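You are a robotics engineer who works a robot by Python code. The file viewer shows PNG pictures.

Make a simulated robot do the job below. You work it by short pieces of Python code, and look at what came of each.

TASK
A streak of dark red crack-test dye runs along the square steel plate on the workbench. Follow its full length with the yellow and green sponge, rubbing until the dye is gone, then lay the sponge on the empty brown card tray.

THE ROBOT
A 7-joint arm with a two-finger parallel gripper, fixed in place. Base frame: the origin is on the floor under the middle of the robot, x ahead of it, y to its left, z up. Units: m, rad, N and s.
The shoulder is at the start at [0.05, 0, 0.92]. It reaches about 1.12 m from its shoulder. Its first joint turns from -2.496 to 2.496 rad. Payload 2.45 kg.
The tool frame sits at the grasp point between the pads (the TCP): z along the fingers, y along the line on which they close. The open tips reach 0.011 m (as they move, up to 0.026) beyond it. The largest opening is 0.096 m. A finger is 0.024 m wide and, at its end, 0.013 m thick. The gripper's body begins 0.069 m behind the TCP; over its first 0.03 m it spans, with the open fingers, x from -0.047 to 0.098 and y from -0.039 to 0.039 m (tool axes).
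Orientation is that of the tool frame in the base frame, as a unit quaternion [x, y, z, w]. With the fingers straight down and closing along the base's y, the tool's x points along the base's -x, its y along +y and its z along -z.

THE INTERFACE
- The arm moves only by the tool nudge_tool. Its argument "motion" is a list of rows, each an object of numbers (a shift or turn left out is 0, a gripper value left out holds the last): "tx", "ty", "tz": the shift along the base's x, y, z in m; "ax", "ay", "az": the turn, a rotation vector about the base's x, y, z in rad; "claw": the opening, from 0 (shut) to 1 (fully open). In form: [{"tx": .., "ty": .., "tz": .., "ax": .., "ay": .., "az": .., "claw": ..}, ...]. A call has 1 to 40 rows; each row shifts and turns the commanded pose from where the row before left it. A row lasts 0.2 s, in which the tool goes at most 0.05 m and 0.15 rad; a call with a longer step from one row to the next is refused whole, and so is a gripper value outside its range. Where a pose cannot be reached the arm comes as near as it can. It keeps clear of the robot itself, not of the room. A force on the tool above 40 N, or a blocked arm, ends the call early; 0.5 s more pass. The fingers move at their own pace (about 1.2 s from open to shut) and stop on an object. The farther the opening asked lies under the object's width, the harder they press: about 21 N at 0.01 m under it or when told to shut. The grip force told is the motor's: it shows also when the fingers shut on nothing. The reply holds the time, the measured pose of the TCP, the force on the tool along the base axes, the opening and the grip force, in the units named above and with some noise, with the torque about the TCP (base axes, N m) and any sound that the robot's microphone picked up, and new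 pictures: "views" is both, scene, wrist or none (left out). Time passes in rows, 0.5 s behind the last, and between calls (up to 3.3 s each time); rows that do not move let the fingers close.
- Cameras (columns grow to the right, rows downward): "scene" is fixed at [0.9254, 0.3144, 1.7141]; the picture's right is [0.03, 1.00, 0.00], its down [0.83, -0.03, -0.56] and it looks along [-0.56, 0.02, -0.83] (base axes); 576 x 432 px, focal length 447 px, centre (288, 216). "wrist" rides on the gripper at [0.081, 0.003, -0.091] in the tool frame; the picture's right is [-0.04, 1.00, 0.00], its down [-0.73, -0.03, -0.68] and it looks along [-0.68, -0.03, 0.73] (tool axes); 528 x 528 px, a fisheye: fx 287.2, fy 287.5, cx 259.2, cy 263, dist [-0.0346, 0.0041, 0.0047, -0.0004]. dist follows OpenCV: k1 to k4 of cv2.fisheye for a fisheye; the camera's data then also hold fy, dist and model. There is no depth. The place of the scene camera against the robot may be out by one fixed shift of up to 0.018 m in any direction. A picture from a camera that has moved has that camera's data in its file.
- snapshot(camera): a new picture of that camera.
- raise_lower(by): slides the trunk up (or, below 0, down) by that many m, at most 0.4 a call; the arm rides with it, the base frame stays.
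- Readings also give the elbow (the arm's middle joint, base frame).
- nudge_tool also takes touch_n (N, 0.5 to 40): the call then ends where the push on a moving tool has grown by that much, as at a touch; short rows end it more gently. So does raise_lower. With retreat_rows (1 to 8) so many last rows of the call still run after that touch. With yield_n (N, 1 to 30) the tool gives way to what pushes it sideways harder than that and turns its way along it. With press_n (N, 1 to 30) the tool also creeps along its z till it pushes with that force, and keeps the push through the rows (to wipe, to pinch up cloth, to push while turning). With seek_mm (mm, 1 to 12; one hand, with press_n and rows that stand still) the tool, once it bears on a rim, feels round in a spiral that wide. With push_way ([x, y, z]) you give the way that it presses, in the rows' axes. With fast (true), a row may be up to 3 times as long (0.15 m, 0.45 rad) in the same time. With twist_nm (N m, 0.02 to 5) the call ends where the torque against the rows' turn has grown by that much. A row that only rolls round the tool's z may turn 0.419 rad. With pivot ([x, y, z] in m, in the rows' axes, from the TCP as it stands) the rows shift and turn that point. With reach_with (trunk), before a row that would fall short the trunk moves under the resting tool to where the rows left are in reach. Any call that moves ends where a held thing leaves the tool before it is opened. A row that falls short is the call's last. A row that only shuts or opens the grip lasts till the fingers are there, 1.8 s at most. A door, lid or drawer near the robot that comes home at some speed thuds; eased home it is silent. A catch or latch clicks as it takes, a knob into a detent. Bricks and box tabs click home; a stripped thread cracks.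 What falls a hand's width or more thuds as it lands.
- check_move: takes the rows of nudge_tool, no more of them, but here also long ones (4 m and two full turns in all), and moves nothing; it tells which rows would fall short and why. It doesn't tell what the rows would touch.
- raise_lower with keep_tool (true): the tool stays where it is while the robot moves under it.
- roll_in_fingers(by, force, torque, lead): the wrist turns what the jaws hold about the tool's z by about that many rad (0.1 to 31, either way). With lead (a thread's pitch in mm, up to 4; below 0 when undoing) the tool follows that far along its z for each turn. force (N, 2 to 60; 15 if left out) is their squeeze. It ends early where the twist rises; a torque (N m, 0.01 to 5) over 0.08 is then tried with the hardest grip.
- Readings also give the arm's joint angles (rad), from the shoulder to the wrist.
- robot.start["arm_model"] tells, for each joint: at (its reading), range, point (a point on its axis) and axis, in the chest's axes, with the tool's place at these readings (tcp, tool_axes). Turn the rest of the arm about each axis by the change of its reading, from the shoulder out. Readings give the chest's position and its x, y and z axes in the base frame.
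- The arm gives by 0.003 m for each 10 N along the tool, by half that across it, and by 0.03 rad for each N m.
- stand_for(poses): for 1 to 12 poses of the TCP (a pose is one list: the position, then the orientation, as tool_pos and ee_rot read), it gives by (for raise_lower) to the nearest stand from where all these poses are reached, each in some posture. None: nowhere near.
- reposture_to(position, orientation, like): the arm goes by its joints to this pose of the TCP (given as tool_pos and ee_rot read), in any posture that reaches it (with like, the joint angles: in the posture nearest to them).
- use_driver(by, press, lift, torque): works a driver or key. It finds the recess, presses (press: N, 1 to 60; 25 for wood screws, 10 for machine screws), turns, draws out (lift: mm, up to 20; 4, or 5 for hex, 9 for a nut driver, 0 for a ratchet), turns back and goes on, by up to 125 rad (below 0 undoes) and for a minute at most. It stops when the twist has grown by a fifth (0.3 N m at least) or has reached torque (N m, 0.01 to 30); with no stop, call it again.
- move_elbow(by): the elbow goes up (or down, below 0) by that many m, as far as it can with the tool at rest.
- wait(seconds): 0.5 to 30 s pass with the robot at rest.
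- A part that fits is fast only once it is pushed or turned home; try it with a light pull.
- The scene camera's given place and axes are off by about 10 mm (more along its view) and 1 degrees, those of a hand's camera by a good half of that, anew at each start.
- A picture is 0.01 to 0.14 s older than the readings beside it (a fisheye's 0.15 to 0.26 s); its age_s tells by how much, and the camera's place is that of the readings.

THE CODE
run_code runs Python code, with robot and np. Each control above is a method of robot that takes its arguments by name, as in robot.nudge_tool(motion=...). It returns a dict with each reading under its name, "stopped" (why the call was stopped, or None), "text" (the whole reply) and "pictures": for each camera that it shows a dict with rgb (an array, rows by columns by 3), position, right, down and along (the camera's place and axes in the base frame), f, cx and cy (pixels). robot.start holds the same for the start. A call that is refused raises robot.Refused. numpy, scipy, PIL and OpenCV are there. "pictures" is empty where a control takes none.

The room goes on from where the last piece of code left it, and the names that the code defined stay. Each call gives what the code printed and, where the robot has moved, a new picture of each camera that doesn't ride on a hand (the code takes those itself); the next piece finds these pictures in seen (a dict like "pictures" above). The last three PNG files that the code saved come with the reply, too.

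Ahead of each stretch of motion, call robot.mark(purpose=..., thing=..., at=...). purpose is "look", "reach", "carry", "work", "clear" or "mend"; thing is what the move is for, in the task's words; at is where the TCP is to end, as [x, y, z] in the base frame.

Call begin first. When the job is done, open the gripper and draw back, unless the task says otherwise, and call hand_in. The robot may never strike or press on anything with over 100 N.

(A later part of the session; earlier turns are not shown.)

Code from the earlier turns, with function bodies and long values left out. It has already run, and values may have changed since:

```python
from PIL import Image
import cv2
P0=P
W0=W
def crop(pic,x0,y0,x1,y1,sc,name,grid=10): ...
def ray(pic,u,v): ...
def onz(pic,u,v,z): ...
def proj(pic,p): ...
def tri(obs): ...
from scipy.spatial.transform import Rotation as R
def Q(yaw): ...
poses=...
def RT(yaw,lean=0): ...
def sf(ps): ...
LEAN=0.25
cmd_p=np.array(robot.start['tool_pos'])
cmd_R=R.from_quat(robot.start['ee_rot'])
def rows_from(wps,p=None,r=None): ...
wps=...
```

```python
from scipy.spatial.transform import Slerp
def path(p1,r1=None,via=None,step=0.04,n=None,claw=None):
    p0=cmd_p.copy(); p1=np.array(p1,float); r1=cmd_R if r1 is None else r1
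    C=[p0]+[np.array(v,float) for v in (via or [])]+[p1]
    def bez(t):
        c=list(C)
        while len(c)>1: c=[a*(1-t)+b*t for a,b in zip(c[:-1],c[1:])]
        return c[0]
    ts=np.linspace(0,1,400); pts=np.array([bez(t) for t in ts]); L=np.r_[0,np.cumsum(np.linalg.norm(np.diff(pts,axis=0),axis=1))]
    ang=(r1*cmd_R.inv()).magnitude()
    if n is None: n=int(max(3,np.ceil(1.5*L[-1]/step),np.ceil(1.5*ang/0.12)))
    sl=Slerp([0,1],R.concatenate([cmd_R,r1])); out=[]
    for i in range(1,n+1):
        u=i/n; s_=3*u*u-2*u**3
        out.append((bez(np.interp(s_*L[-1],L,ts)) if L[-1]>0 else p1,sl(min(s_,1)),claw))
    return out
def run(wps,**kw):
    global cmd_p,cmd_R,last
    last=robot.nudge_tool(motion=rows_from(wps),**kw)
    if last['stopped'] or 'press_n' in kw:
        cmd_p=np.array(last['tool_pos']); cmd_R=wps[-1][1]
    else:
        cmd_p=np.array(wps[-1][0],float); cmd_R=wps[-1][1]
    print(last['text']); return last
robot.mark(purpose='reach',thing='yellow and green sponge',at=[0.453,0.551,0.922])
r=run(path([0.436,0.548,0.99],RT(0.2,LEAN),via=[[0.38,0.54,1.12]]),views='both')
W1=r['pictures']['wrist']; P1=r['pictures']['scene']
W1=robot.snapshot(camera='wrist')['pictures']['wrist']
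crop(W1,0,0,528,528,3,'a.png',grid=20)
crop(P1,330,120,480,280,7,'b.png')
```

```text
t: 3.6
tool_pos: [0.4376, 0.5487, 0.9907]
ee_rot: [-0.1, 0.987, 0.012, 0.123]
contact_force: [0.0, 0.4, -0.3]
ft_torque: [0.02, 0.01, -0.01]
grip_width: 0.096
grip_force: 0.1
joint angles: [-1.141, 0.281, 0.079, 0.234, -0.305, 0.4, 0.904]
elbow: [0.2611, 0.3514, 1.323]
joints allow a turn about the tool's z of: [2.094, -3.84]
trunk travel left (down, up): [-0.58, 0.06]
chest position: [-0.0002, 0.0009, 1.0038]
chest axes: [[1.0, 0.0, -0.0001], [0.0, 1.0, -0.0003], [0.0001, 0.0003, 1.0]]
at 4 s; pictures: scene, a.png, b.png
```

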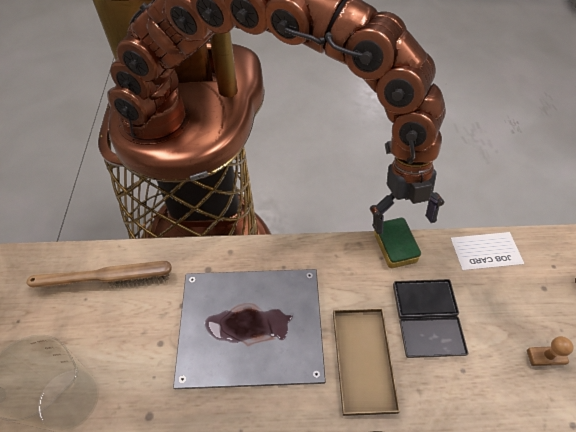

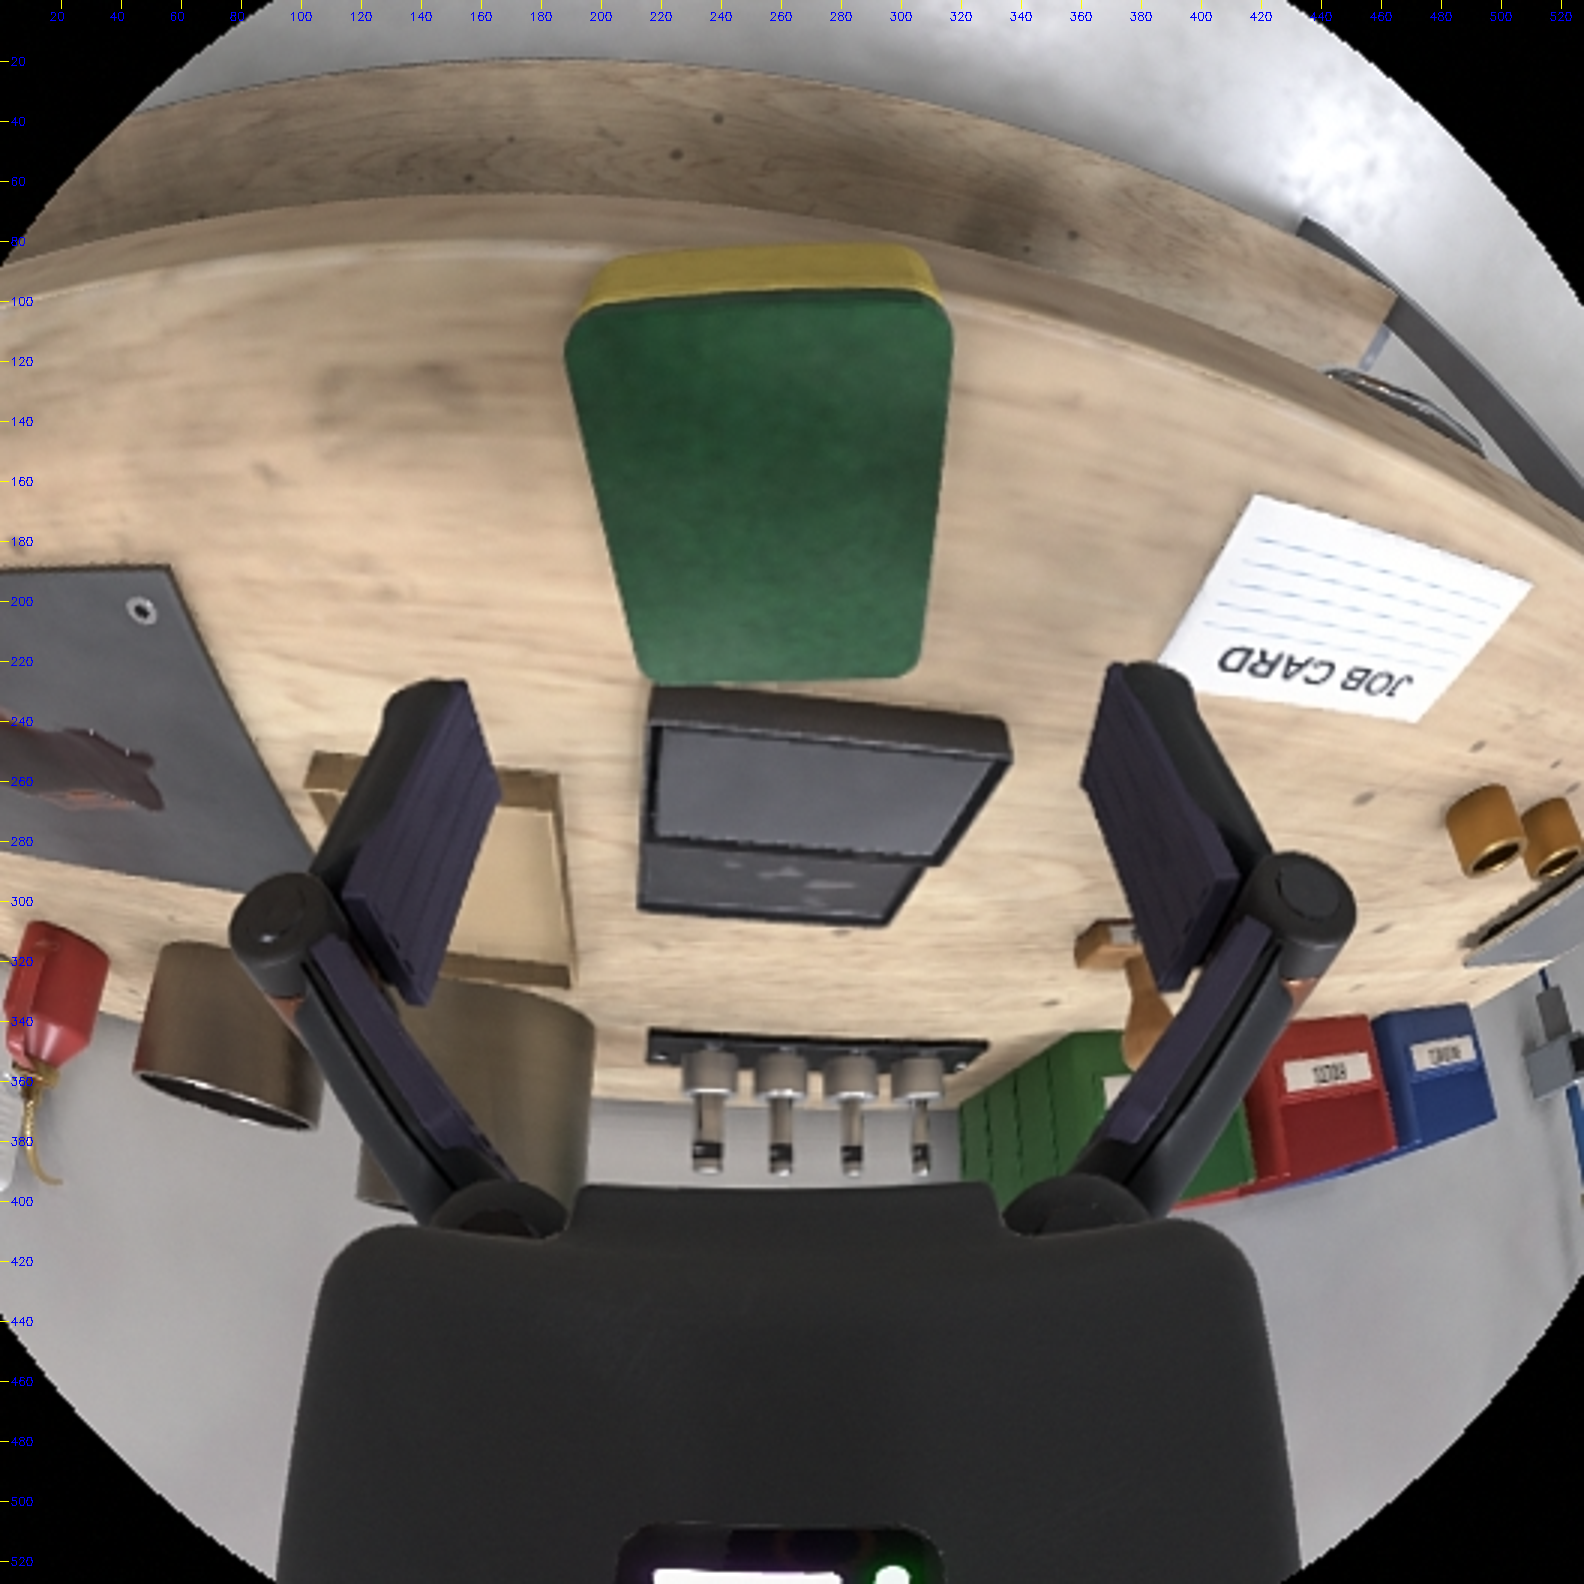

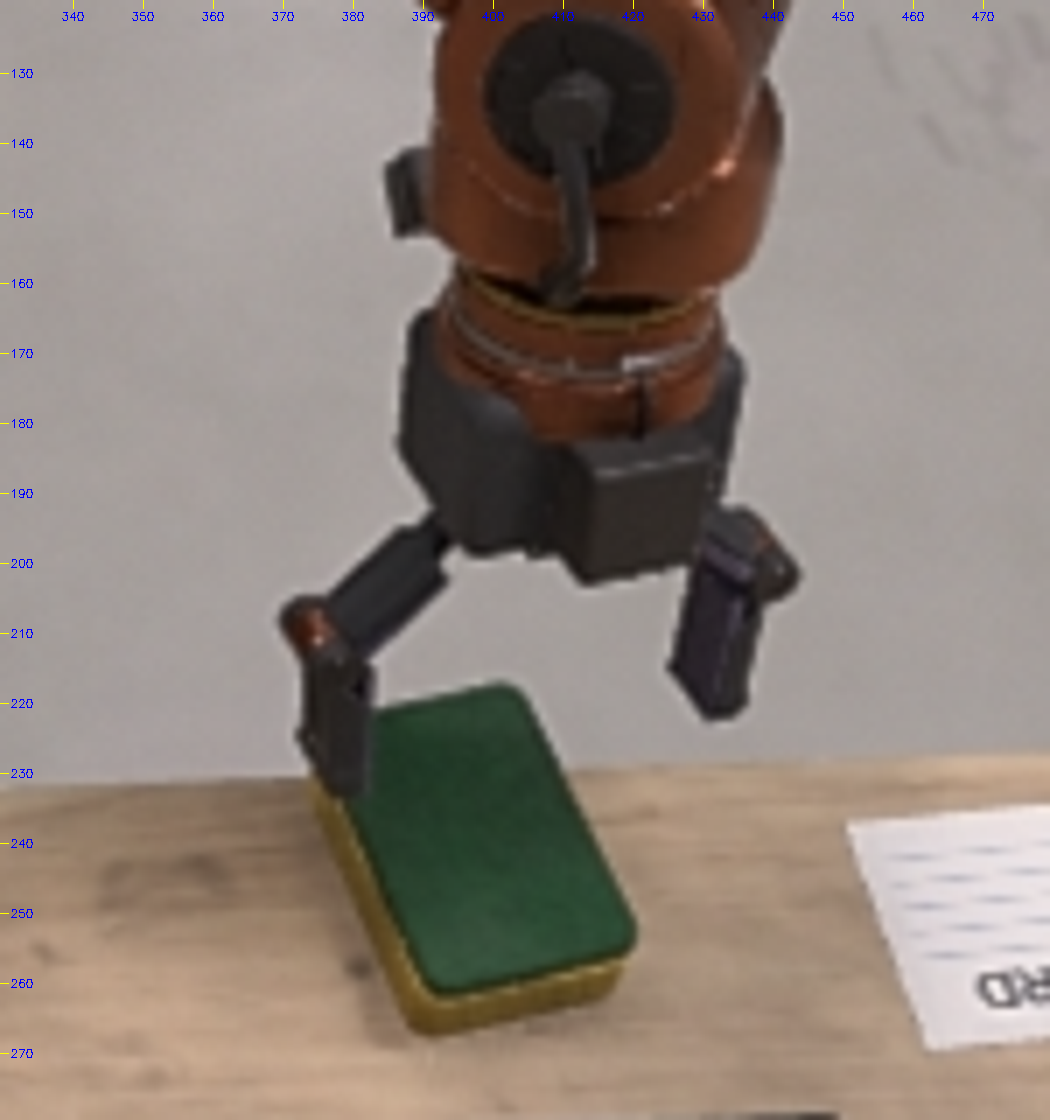

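```python
from scipy.optimize import least_squares
T0=(np.array(robot.start['tool_pos']),R.from_quat(robot.start['ee_rot']))
T1=(np.array(r['tool_pos']),R.from_quat(r['ee_rot']))
def adj(pic,x):
    M=np.array([pic['right'],pic['down'],pic['along']]).T
    M2=M@R.from_rotvec(x[3:6]).as_matrix(); q=dict(pic)
    q['position']=np.array(pic['position'])+M@x[:3]; q['right'],q['down'],q['along']=M2.T; return q
F={'screw_near':dict(P=(309,275),W0=(217.5,336),W1=(47,203)),
'screw_far':dict(P=(316,373.6),W0=(228.3,373.8)),
'plate_near':dict(P=(316,268.8),W0=(224,332.5),W1=(55.5,190)),
'plate_far':dict(P=(325,381.5),W0=(234.5,375.3)),
'tray_nl_top':dict(P=(333,310),W0=(240,356.6),W1=(101,262.5)),
'tray_nr_top':dict(P=(381.3,308.7),W0=(279.5,356.2),W1=(185.7,269)),
'tray_nl_bot':dict(W0=(239.7,351.7),W1=(104,250)),
'tray_nr_bot':dict(W0=(279.3,351),W1=(186,257.3)),
'tray_fl_top':dict(P=(342.5,412.5),W0=(246.3,386)),
'tray_fr_top':dict(P=(398.5,410.3),W0=(277.3,385.8),W1=(190.5,329)),
'dye_tip':dict(P=(292,316),W0=(208,354.3),W1=(50,251.5)),
'knot':dict(P=(283.3,267),W0=(193,326.8)),
'knot2':dict(P=(335.5,255.5),W0=(243.5,321),W1=(88,157)),
'lid_fl':dict(P=(406,357),W0=(290.7,370),W1=(212.5,303)),
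'lid_fr':dict(P=(467.5,354.5),W0=(332,367),W1=(296,308)),
'card_nl':dict(P=(450.6,237.2),W1=(417.7,164)),
'card_nr':dict(P=(509.7,231.8),W1=(510.5,194.3)),
'card_fr':dict(P=(523.6,263.2),W1=(472,240.2))}
names=list(F)
cams0=dict(P=P0,W0=W0,W1=W1)
X0=np.array([tri([(cams0[c],*uv) for c,uv in F[n].items()])[0] for n in names])
def tp(T,p): return T[0]+T[1].apply(p)
def res(x):
    c=dict(P=adj(P0,x[:6]),W0=adj(W0,x[6:12]),W1=adj(W1,x[6:12]))
    X=x[12:].reshape(-1,3); e=[]
    for n,p in zip(names,X):
        for k,uv in F[n].items(): e+=list((proj(c[k],p)-uv)/0.6)
    # fingertips (inner front corners)
    for T,p,uv in [(T0,[-0.011,-0.048,0.011],(326.3,49.2)),(T0,[-0.011,0.048,0.011],(372.8,47.8)),(T1,[-0.011,-0.048,0.011],(382,233.3)),(T1,[-0.011,0.048,0.011],(430,222.3))]:
        e+=list((proj(c['P'],tp(T,p))-uv)/1.0)
    for p,uv in [([0.011,-0.048,0.011],(154.7,226.5)),([-0.011,-0.048,0.011],(166.3,265)),([0.011,0.048,0.011],(369.5,220.8)),([-0.011,0.048,0.011],(360,260))]:
        e+=list((proj(c['W1'],tp(T1,p))-uv)/3.0)
    d=dict(zip(names,X))
    zb=[d[k][2] for k in('knot','knot2','card_nl','card_nr','card_fr','tray_nl_bot','tray_nr_bot')]; e+=list((np.array(zb)-np.mean(zb))/0.001)
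    zb=[d[k][2] for k in('screw_near','screw_far','plate_near','plate_far','dye_tip')]; e+=list((np.array(zb)-np.mean(zb))/0.001)
    e+=list(x[:3]/0.012)+list(x[3:6]/0.015)+list(x[6:9]/0.004)+list(x[9:12]/0.008)
    return np.array(e)
sol=least_squares(res,np.r_[np.zeros(12),X0.ravel()],loss='soft_l1')
xs,xw=sol.x[:6],sol.x[6:12]
print(xs,xw,np.sqrt(np.mean(sol.fun**2)),np.abs(sol.fun).max())
for n,p in zip(names,sol.x[12:].reshape(-1,3)): print(n,p)
Pc=adj(P0,xs); W0c=adj(W0,xw); W1c=adj(W1,xw)
def greenrect(pic,z,box):
    a=pic['rgb'].astype(int); mk=((a[...,1]-a[...,0])>12)&((a[...,1]-a[...,2])>5)
    M=np.zeros_like(mk); M[box[1]:box[3],box[0]:box[2]]=1; mk=(mk&M).astype(np.uint8)
    big=cv2.resize(mk,None,fx=4,fy=4,interpolation=cv2.INTER_NEAREST)
    cs,_=cv2.findContours(big,cv2.RETR_EXTERNAL,cv2.CHAIN_APPROX_NONE); c=max(cs,key=cv2.contourArea)[:,0]
    pts=np.array([onz(pic,(u+.5)/4-.5,(v+.5)/4-.5,z)[:2] for u,v in c])
    return cv2.minAreaRect((pts*1000).astype(np.float32))
for z in (0.91,0.915,0.92,0.925,0.93):
    print(z)
    for pic,box in((Pc,(365,210,430,270)),(W0c,(280,300,335,350)),(W1c,(180,85,325,235))):
        c,s_,a=greenrect(pic,z,box); print('   ',np.round(c,1),np.round(s_,1),round(a,1))
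```

```text
[ 0.003  -0.0058  0.0213  0.0088 -0.0077  0.0084] [-0.0011  0.0006 -0.0006 -0.0018  0.0014 -0.0076] 0.5069239446084409 1.7725387509996358
screw_near [0.5048 0.3647 0.9048]
screw_far [0.6949 0.3649 0.9044]
plate_near [0.4901 0.3804 0.9036]
plate_far [0.7085 0.3796 0.9039]
tray_nl_top [0.5831 0.4046 0.9142]
tray_nr_top [0.5836 0.4967 0.9121]
tray_nl_bot [0.5816 0.4041 0.8996]
tray_nr_bot [0.5816 0.4959 0.8995]
tray_fl_top [0.761  0.4044 0.9126]
tray_fr_top [0.7611 0.4945 0.9135]
dye_tip [0.5879 0.3279 0.9043]
knot [0.4812 0.3149 0.8993]
knot2 [0.4587 0.4223 0.8993]
lid_fl [0.6727 0.5262 0.906 ]
lid_fr [0.6721 0.6359 0.905 ]
card_nl [0.4264 0.6654 0.8996]
card_nr [0.4177 0.7937 0.8995]
card_fr [0.4931 0.7983 0.9002]
0.91
    [430.1 552.3] [97.4 66.4] 11.7
    [469.6 550.7] [111.1  68.2] 11.7
    [457.1 548.2] [111.8  74.2] 11.9
0.915
    [433.1 550.8] [96.8 66. ] 11.7
    [462.2 549.5] [109.3  67.2] 11.7
    [453.  547.6] [108.1  71.7] 11.9
0.92
    [436.2 549.3] [96.2 65.6] 11.7
    [454.8 548.2] [107.6  66.1] 11.7
    [449. 547.] [104.3  69.2] 11.9
0.925
    [439.2 547.8] [95.6 65.2] 11.7
    [447.4 547. ] [105.8  65. ] 11.7
    [445.  546.4] [100.6  66.7] 11.9
0.93
    [442.2 546.3] [95.  64.7] 11.7
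    [440.1 545.7] [104.1  63.9] 11.7
    [440.9 545.8] [96.8 64.2] 11.9
at 4 s; pictures: none, as the robot has not moved
```

```python
cmd_p=cmd_p+np.array([0.001,0.0005,0.0003])
robot.mark(purpose='reach',thing='yellow and green sponge',at=[0.438,0.5455,0.933])
g=[0.438,0.5455,0.933]; RG=RT(0.206,LEAN)
r=run(path(g,RG,n=5)+[(g,RG,0.52)],views='both')
W2=robot.snapshot(camera='wrist')['pictures']['wrist']; P2=r['pictures']['scene']
crop(W2,0,0,528,528,2,'a.png',grid=20)
crop(P2,350,180,450,280,9,'b.png')
```

```text
t: 5.8
tool_pos: [0.4361, 0.5455, 0.9342]
ee_rot: [-0.103, 0.987, 0.012, 0.126]
contact_force: [-0.5, 1.3, 3.1]
ft_torque: [-0.01, -0.03, 0.02]
grip_width: 0.0523
grip_force: 6.1
joint angles: [-1.117, 0.295, 0.068, 0.265, -0.309, 0.346, 0.934]
elbow: [0.27, 0.361, 1.2906]
joints allow a turn about the tool's z of: [2.094, -3.84]
trunk travel left (down, up): [-0.58, 0.06]
chest position: [-0.0003, 0.0008, 1.0038]
chest axes: [[1.0, 0.0, 0.0001], [0.0, 1.0, -0.0002], [-0.0001, 0.0002, 1.0]]
at 6 s; pictures: scene, a.png, b.png
```

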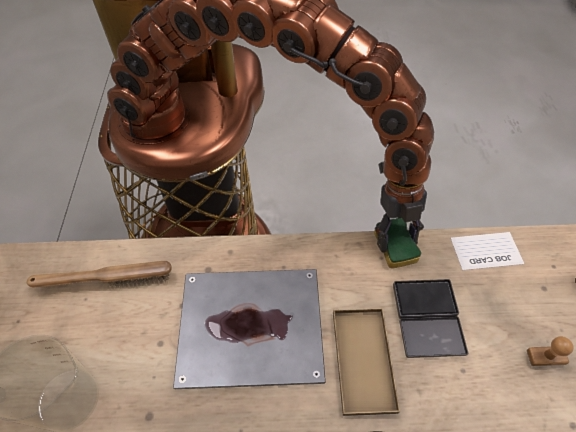

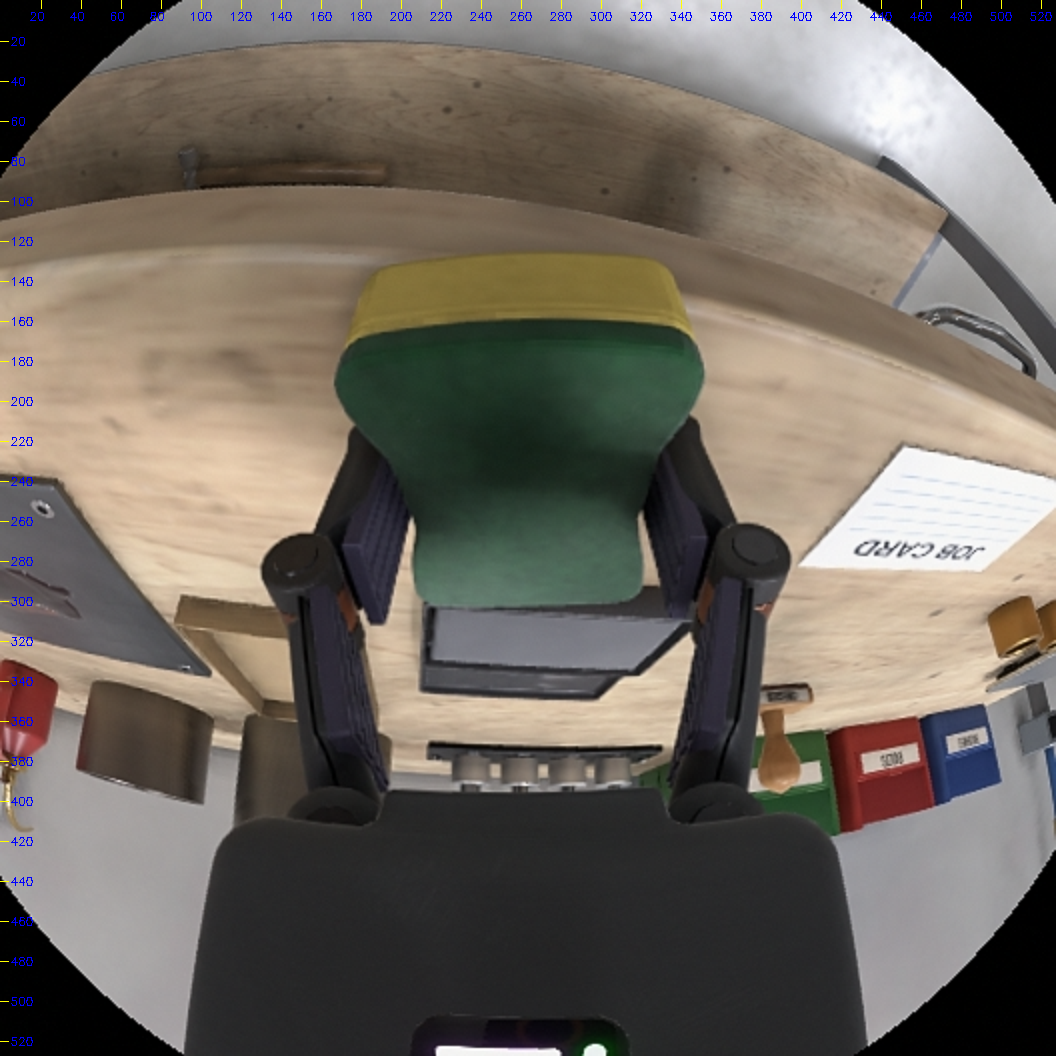

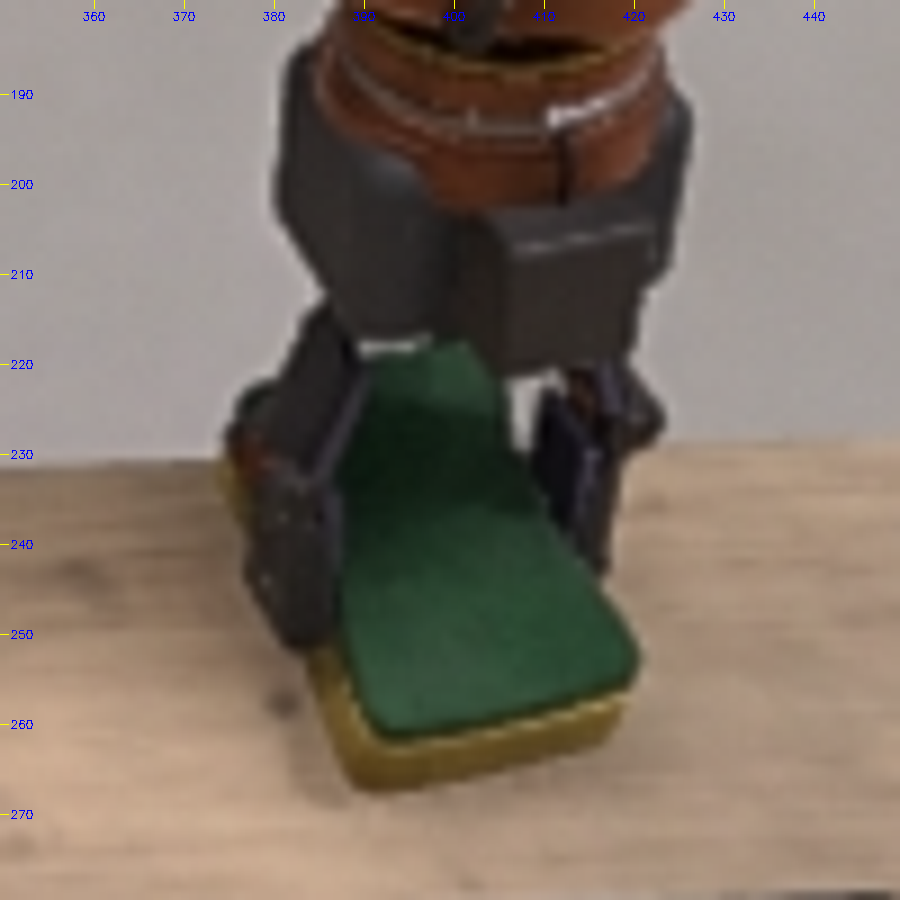

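```python
for nm,uv in dict(l=(204,323),r=(292,316),t=(248,302.3),b=(248,346),rb=(282,339.5),rt=(277,309),lb=(235,342),c1=(185.5,273),c2=(316,268.8),c3=(325,381.5),c4=(173,387.5)).items():
    print(nm,onz(Pc,*uv,0.904))
def top(pic,name=None,z=0.904,x0=0.47,x1=0.73,y0=0.12,y1=0.42,sc=4000):
    xs_=np.arange(x0,x1,1/sc); ys=np.arange(y0,y1,1/sc)
    X,Y=np.meshgrid(xs_,ys,indexing='ij'); q=np.stack([X,Y,np.full_like(X,z)],-1)-pic['position']
    a,b,c=q@pic['right'],q@pic['down'],q@pic['along']
    if pic.get('model')=='fisheye':
        rr=np.hypot(a,b); th=np.arctan2(rr,c); k=pic['dist']; td=th*(1+k[0]*th**2+k[1]*th**4+k[2]*th**6+k[3]*th**8)
        u=pic['cx']+pic['f']*td*a/rr; v=pic['cy']+pic['fy']*td*b/rr
    else: u=pic['cx']+pic['f']*a/c; v=pic['cy']+pic['f']*b/c
    im=cv2.remap(np.ascontiguousarray(pic['rgb']),u.astype(np.float32),v.astype(np.float32),cv2.INTER_CUBIC)
    if name:
        o=im.copy()
        for y in np.arange(np.ceil(y0*50)/50,y1,0.02): X_=int((y-y0)*sc); cv2.line(o,(X_,0),(X_,8),(255,255,0),1); cv2.putText(o,'%.2f'%y,(X_-14,22),0,0.45,(0,0,255),1)
        for x in np.arange(np.ceil(x0*50)/50,x1,0.02): Y_=int((x-x0)*sc); cv2.line(o,(0,Y_),(8,Y_),(255,255,0),1); cv2.putText(o,'%.2f'%x,(10,Y_+4),0,0.45,(0,0,255),1)
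        Image.fromarray(o).save(name)
    return im
top(Pc,'c.png')
r=run([(cmd_p,cmd_R,0.36)],views='both')
W2=robot.snapshot(camera='wrist')['pictures']['wrist']; P2=r['pictures']['scene']
crop(W2,0,0,528,528,2,'a.png',grid=20)
crop(P2,350,180,450,280,9,'b.png')
```

```text
l [0.5952 0.1637 0.904 ]
r [0.5879 0.3278 0.904 ]
t [0.5571 0.2449 0.904 ]
b [0.6417 0.2463 0.904 ]
rb [0.6321 0.3079 0.904 ]
rt [0.5728 0.3    0.904 ]
lb [0.6334 0.2226 0.904 ]
c1 [0.4894 0.1193 0.904 ]
c2 [0.4906 0.3797 0.904 ]
c3 [0.7087 0.3799 0.904 ]
c4 [0.7088 0.1188 0.904 ]
t: 6.6
tool_pos: [0.4369, 0.5465, 0.9349]
ee_rot: [-0.103, 0.987, 0.014, 0.126]
contact_force: [0.5, 0.1, 4.5]
mean force: [-0.29, 0.01, 3.71]
ft_torque: [-0.03, -0.03, -0.02]
grip_width: 0.0397
grip_force: 9.8
joint angles: [-1.117, 0.293, 0.066, 0.265, -0.311, 0.344, 0.935]
elbow: [0.2702, 0.3625, 1.2967]
joints allow a turn about the tool's z of: [2.094, -3.84]
trunk travel left (down, up): [-0.58, 0.06]
chest position: [-0.0003, 0.0008, 1.0038]
chest axes: [[1.0, 0.0, 0.0001], [0.0, 1.0, -0.0002], [-0.0001, 0.0002, 1.0]]
at 7 s; pictures: scene, c.png, a.png, b.png
```

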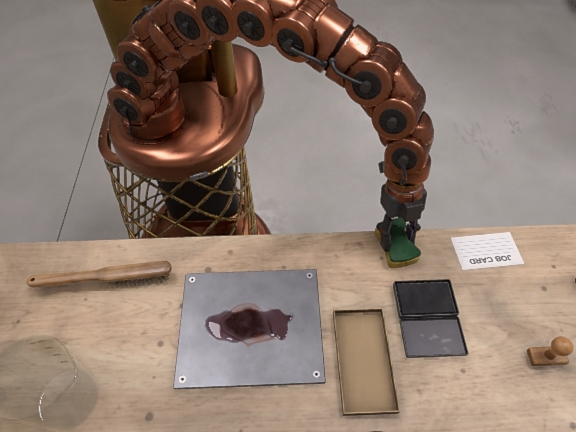

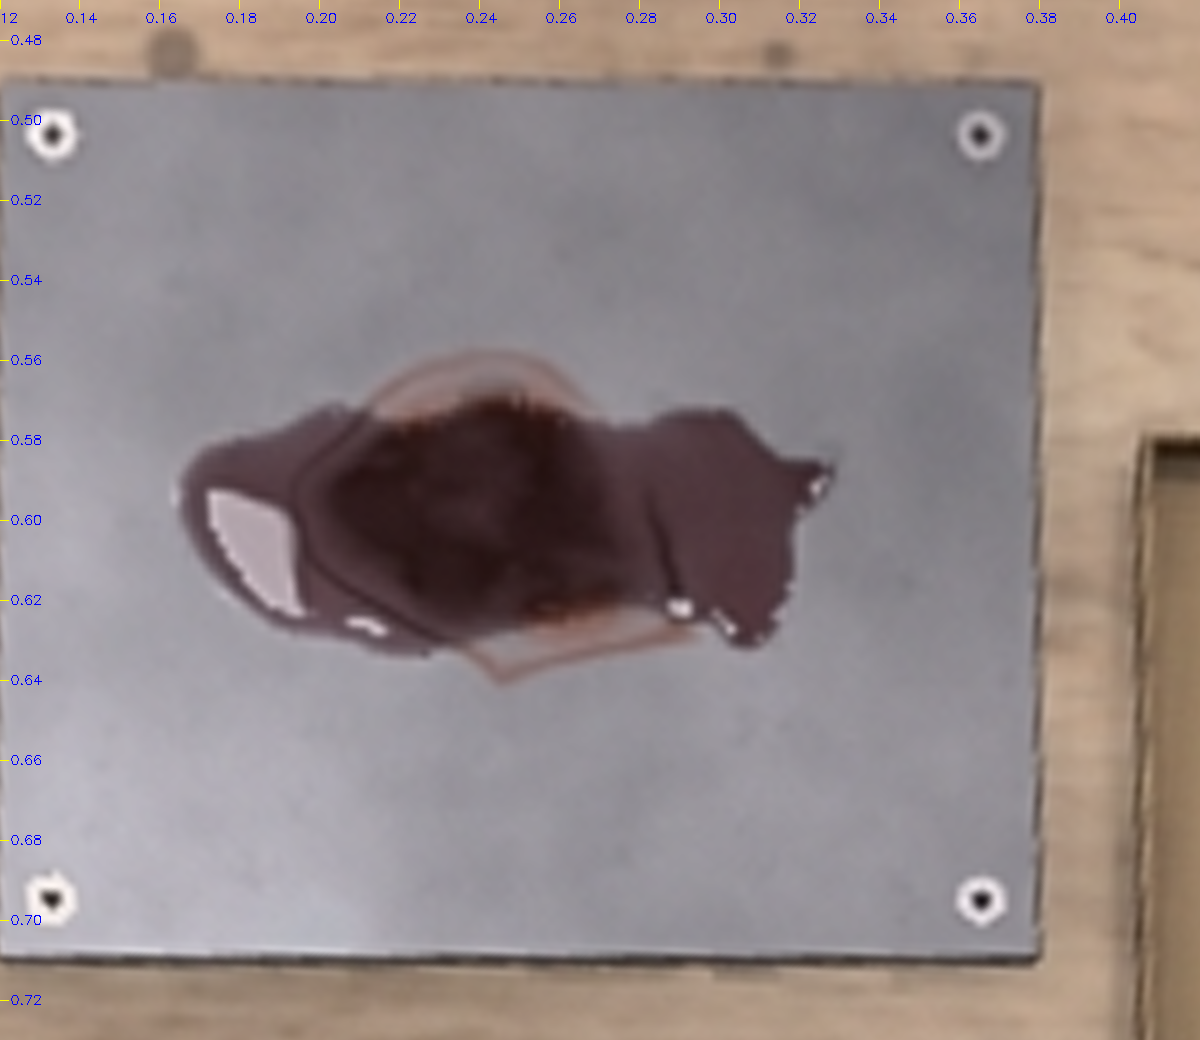

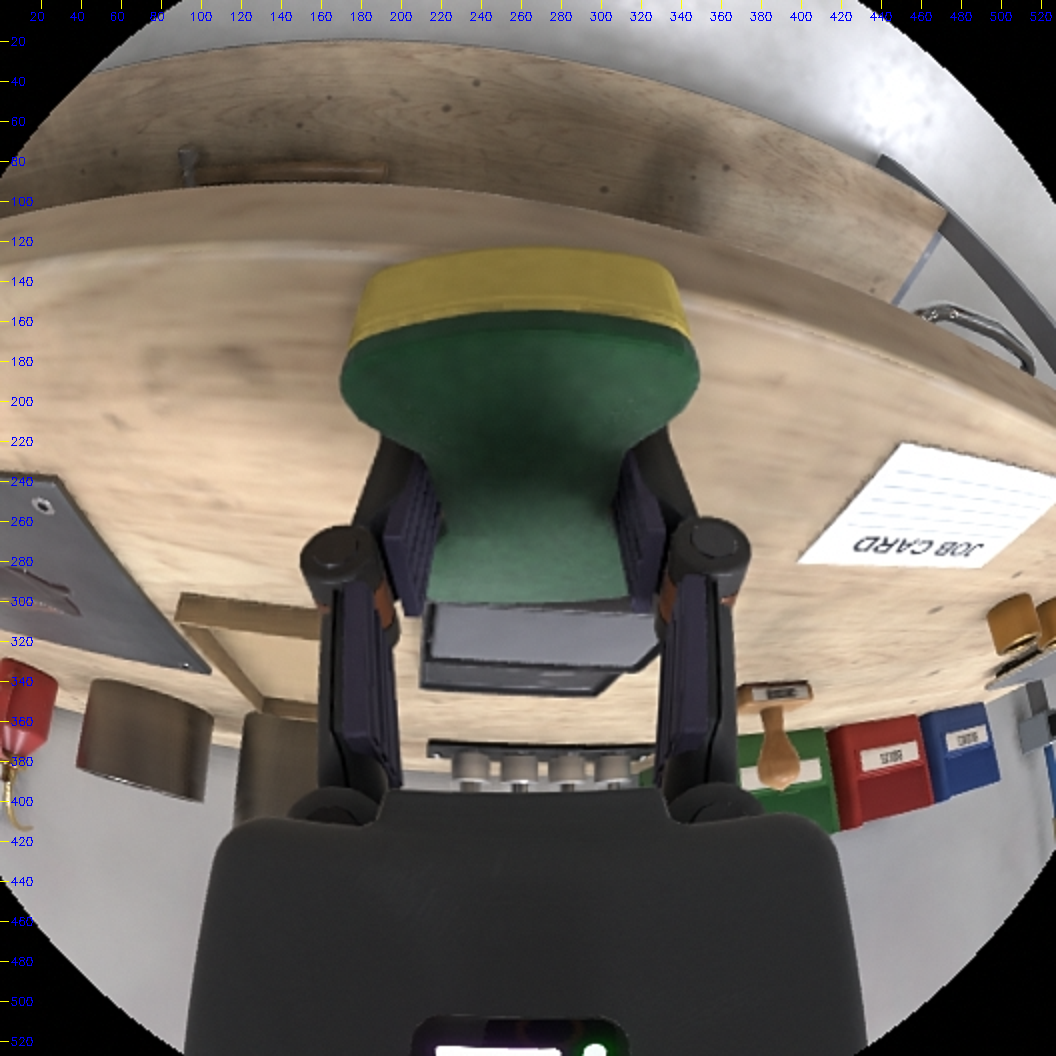

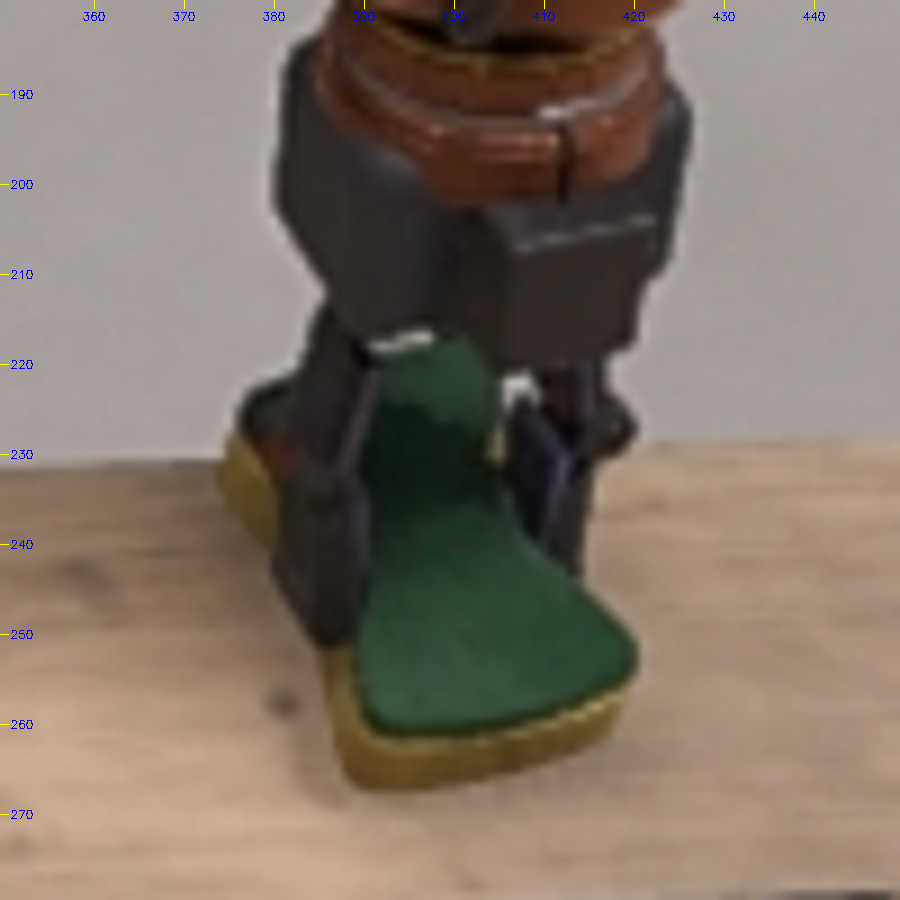

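```python
RW=RT(0,LEAN); XW=0.596
robot.mark(purpose='carry',thing='yellow and green sponge',at=[XW,0.345,0.944])
r=run(path([XW,0.345,0.944],RW,via=[[0.438,0.5455,1.01],[XW,0.345,1.02]]),views='both')
W3=robot.snapshot(camera='wrist')['pictures']['wrist']; P3=r['pictures']['scene']
crop(W3,0,0,528,528,2,'a.png',grid=20)
crop(P3,240,250,360,370,8,'b.png')
```

```text
t: 9.5
tool_pos: [0.597, 0.3451, 0.9447]
ee_rot: [-0.002, 0.992, 0.003, 0.123]
contact_force: [0.2, 0.1, 2.0]
ft_torque: [-0.01, -0.02, 0.01]
grip_width: 0.0386
grip_force: 8.0
joint angles: [-0.939, 0.253, 0.264, 0.291, -0.599, 0.332, 0.806]
elbow: [0.3808, 0.2132, 1.3065]
joints allow a turn about the tool's z of: [2.269, -3.665]
trunk travel left (down, up): [-0.58, 0.06]
chest position: [-0.0001, 0.0008, 1.0038]
chest axes: [[1.0, -0.0006, -0.0001], [0.0006, 1.0, -0.0002], [0.0001, 0.0002, 1.0]]
at 10 s; pictures: scene, a.png, b.png
```

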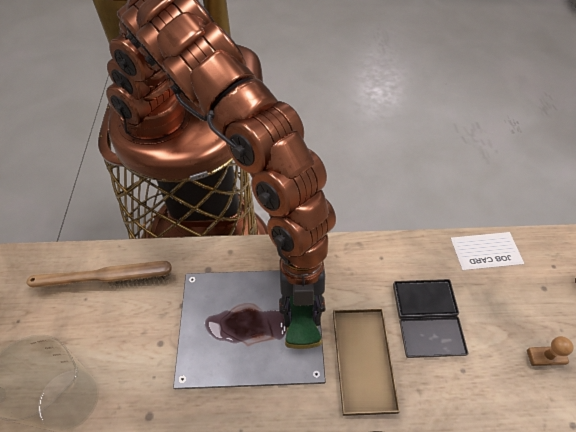

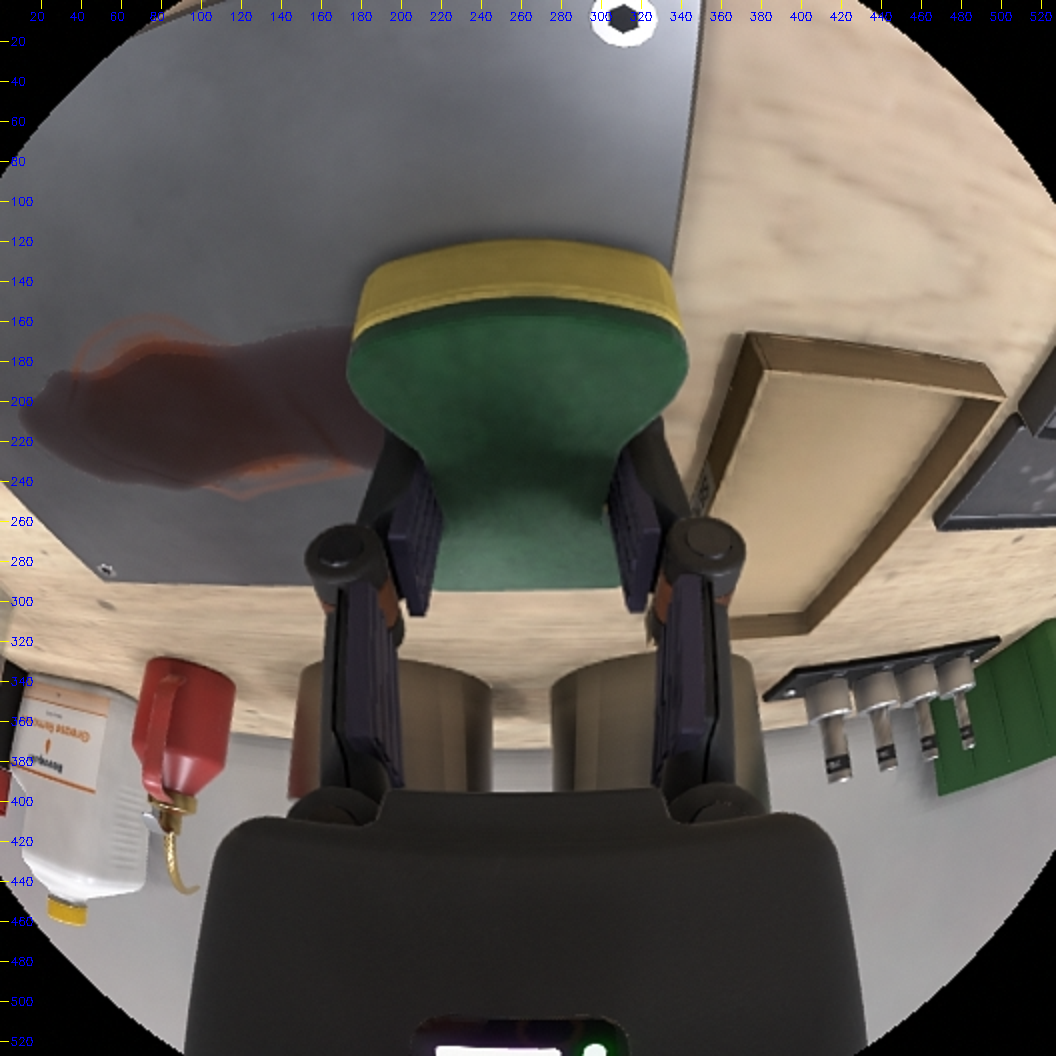

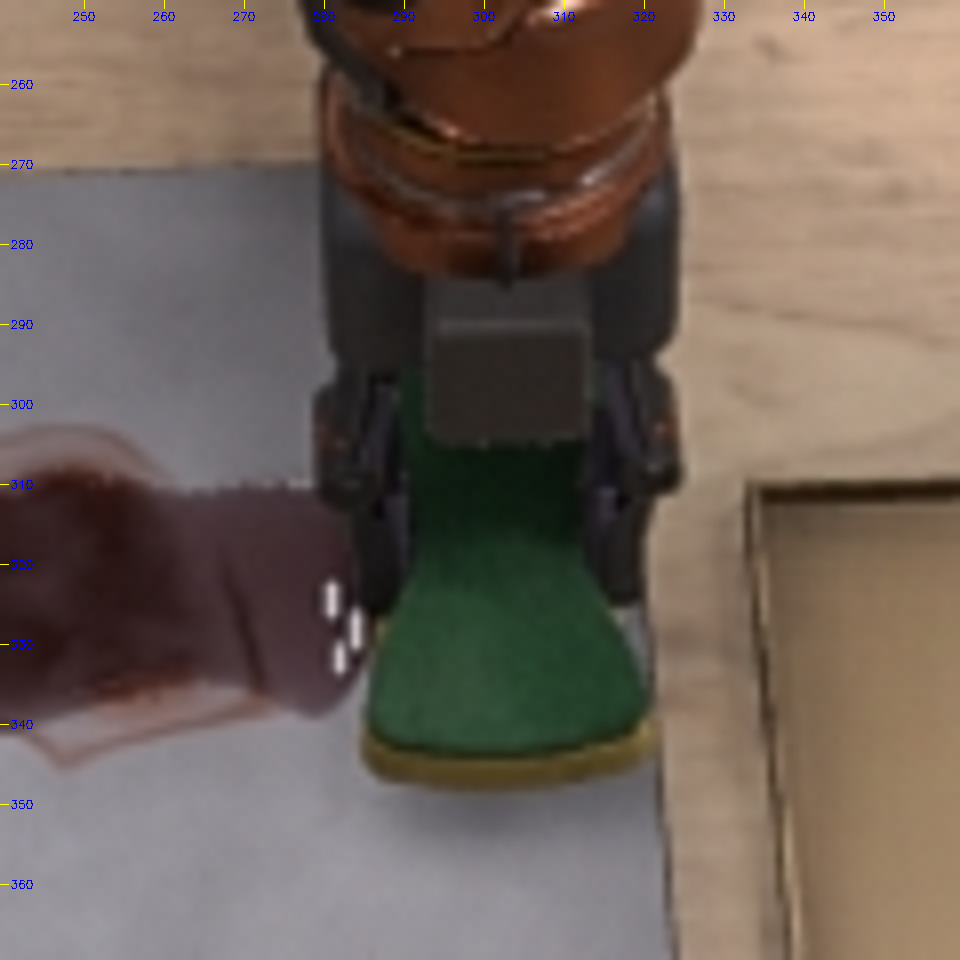

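```python
def stroke(dy,n,dx=0.):
    u=np.arange(n+1)/n
    v=np.minimum(1,np.minimum(np.arange(n)+0.7,n-np.arange(n)-0.3)/2.0); v=v/v.sum()
    return [dict(ty=float(dy*k),tx=float(dx*k)) for k in v]
def wipe(rows,f):
    global cmd_p,last
    last=robot.nudge_tool(motion=rows,press_n=f,push_way=[0,0,-1],views='none')
    cmd_p=np.array(last['tool_pos']); print(last['text']); return last
def look():
    global Wn,Pn
    Wn=robot.snapshot(camera='wrist')['pictures']['wrist']; Pn=robot.snapshot(camera='scene')['pictures']['scene']
    crop(Wn,0,0,528,528,2,'a.png',grid=20); crop(Pn,160,255,345,395,7,'b.png')
robot.mark(purpose='work',thing='streak of dark red dye on the steel plate',at=[XW,0.155,0.938])
r=wipe([dict(tx=0.)]*3+stroke(-0.19,22),6)
look()
```

```text
t: 14.9
tool_pos: [0.5967, 0.1571, 0.9396]
ee_rot: [-0.002, 0.992, 0.004, 0.125]
contact_force: [0.1, 1.5, 4.2]
ft_torque: [0.11, -0.01, 0.0]
grip_width: 0.0392
grip_force: 9.4
joint angles: [-0.543, 0.175, 0.276, 0.417, -0.782, 0.255, 0.731]
elbow: [0.3852, 0.0577, 1.3355]
joints allow a turn about the tool's z of: [2.967, -3.84]
trunk travel left (down, up): [-0.58, 0.06]
chest position: [-0.0004, 0.0007, 1.0038]
chest axes: [[1.0, 0.0, 0.0002], [0.0, 1.0, -0.0001], [-0.0002, 0.0001, 1.0]]
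at 15 s; pictures: scene, a.png, b.png
```

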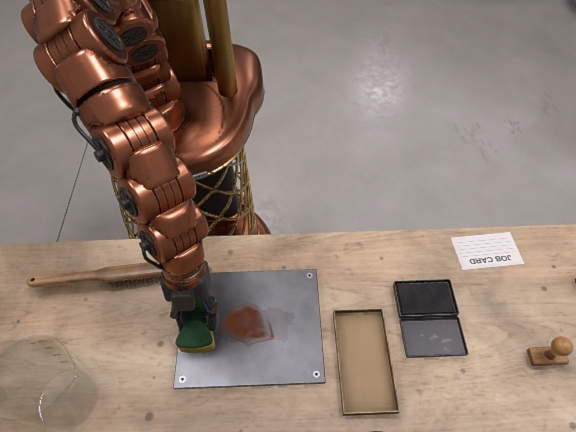

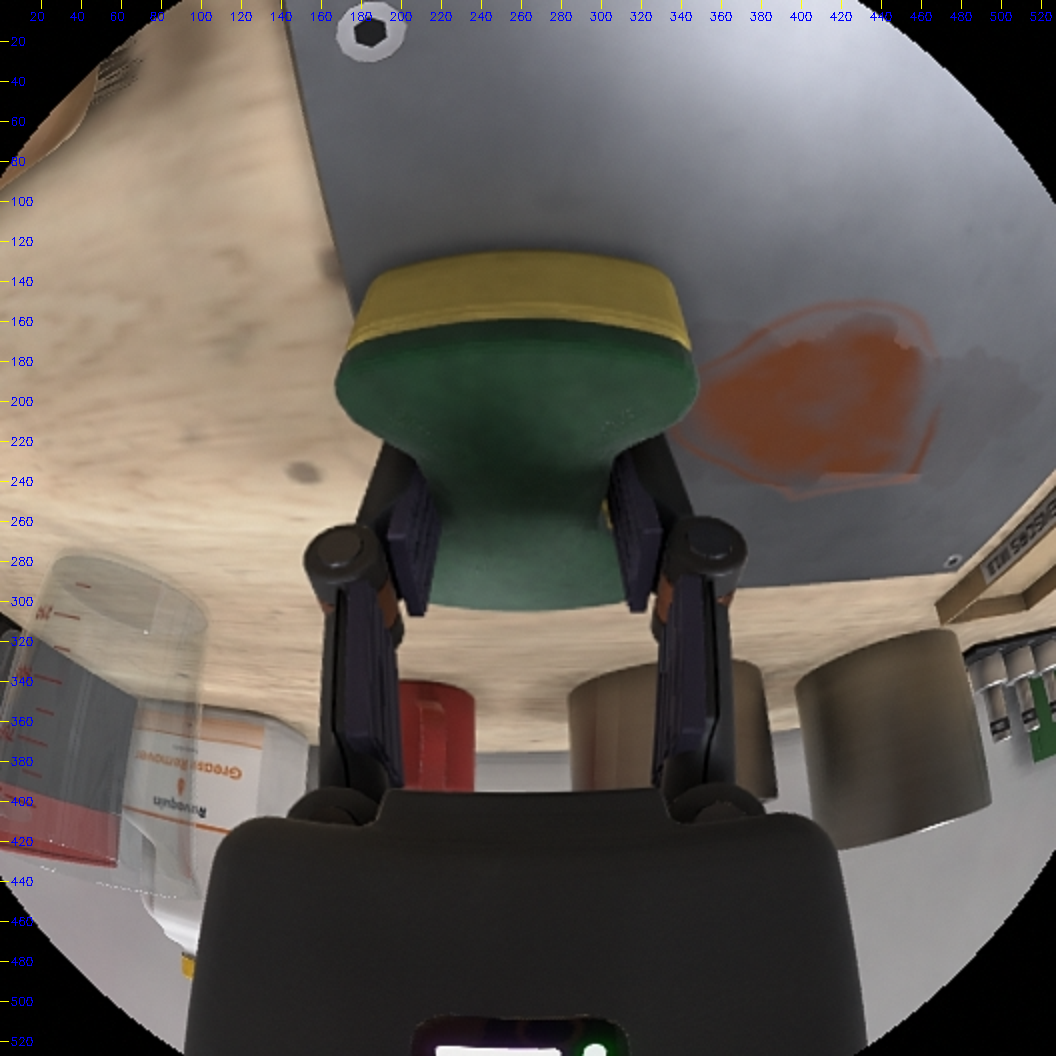

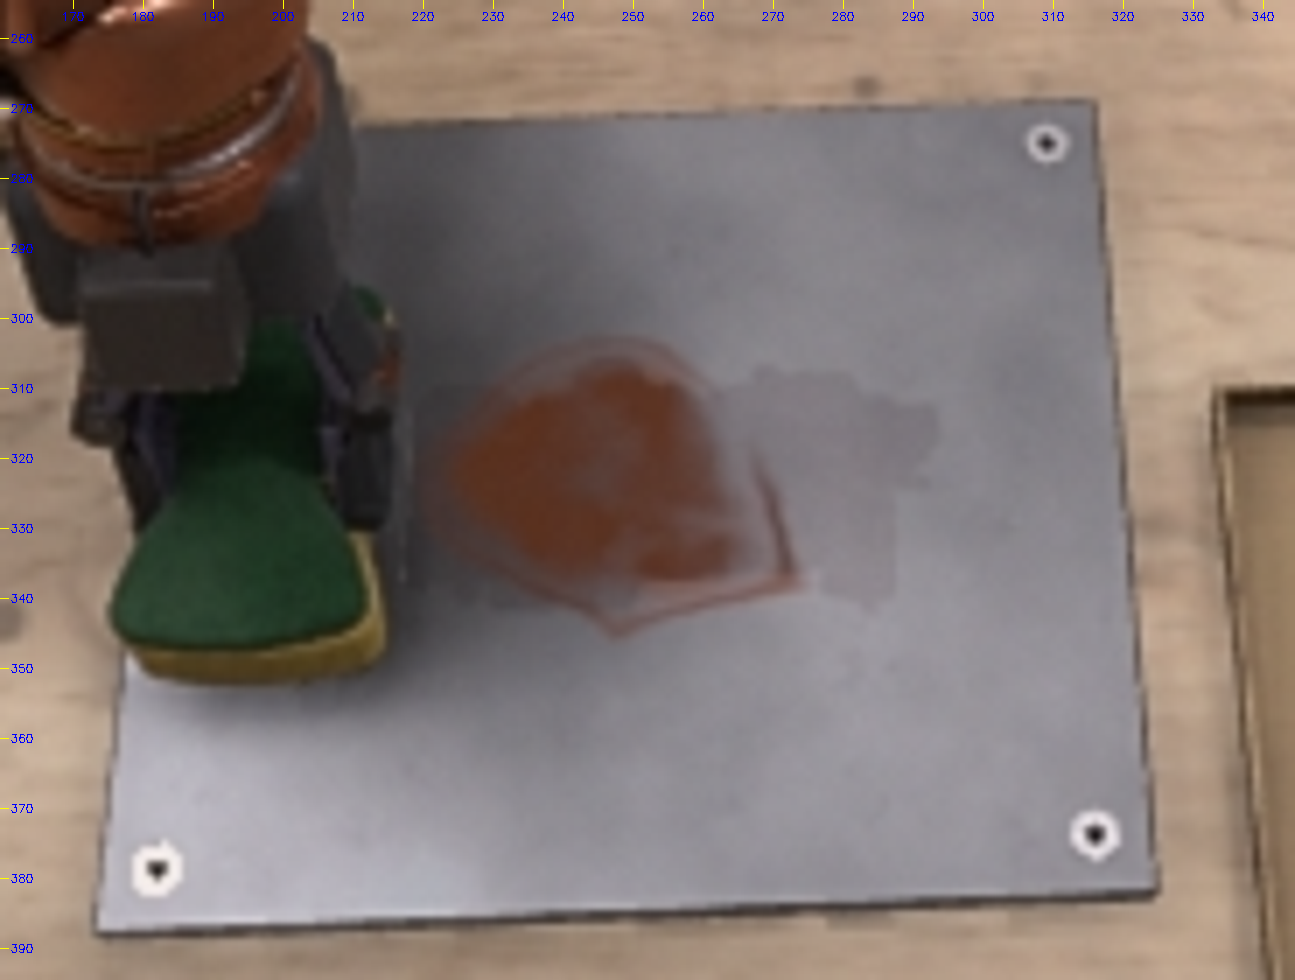

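```python
robot.mark(purpose='work',thing='streak of dark red dye on the steel plate',at=[XW,0.343,0.937])
r=wipe(stroke(0.15,9)+stroke(-0.12,7)+stroke(0.12,7)+stroke(-0.12,7)+stroke(0.156,10),8)
look()
```

```text
t: 23.5
tool_pos: [0.5955, 0.3399, 0.9364]
ee_rot: [-0.001, 0.992, -0.002, 0.127]
contact_force: [-0.3, -3.4, 6.9]
ft_torque: [-0.11, 0.03, -0.01]
grip_width: 0.0397
grip_force: 9.7
joint angles: [-0.791, 0.258, 0.147, 0.312, -0.438, 0.307, 0.796]
elbow: [0.3809, 0.2219, 1.3092]
joints allow a turn about the tool's z of: [2.269, -3.84]
trunk travel left (down, up): [-0.58, 0.06]
chest position: [-0.0004, 0.0005, 1.0038]
chest axes: [[1.0, 0.0, 0.0002], [0.0, 1.0, 0.0001], [-0.0002, -0.0001, 1.0]]
at 23 s; pictures: scene, a.png, b.png
```

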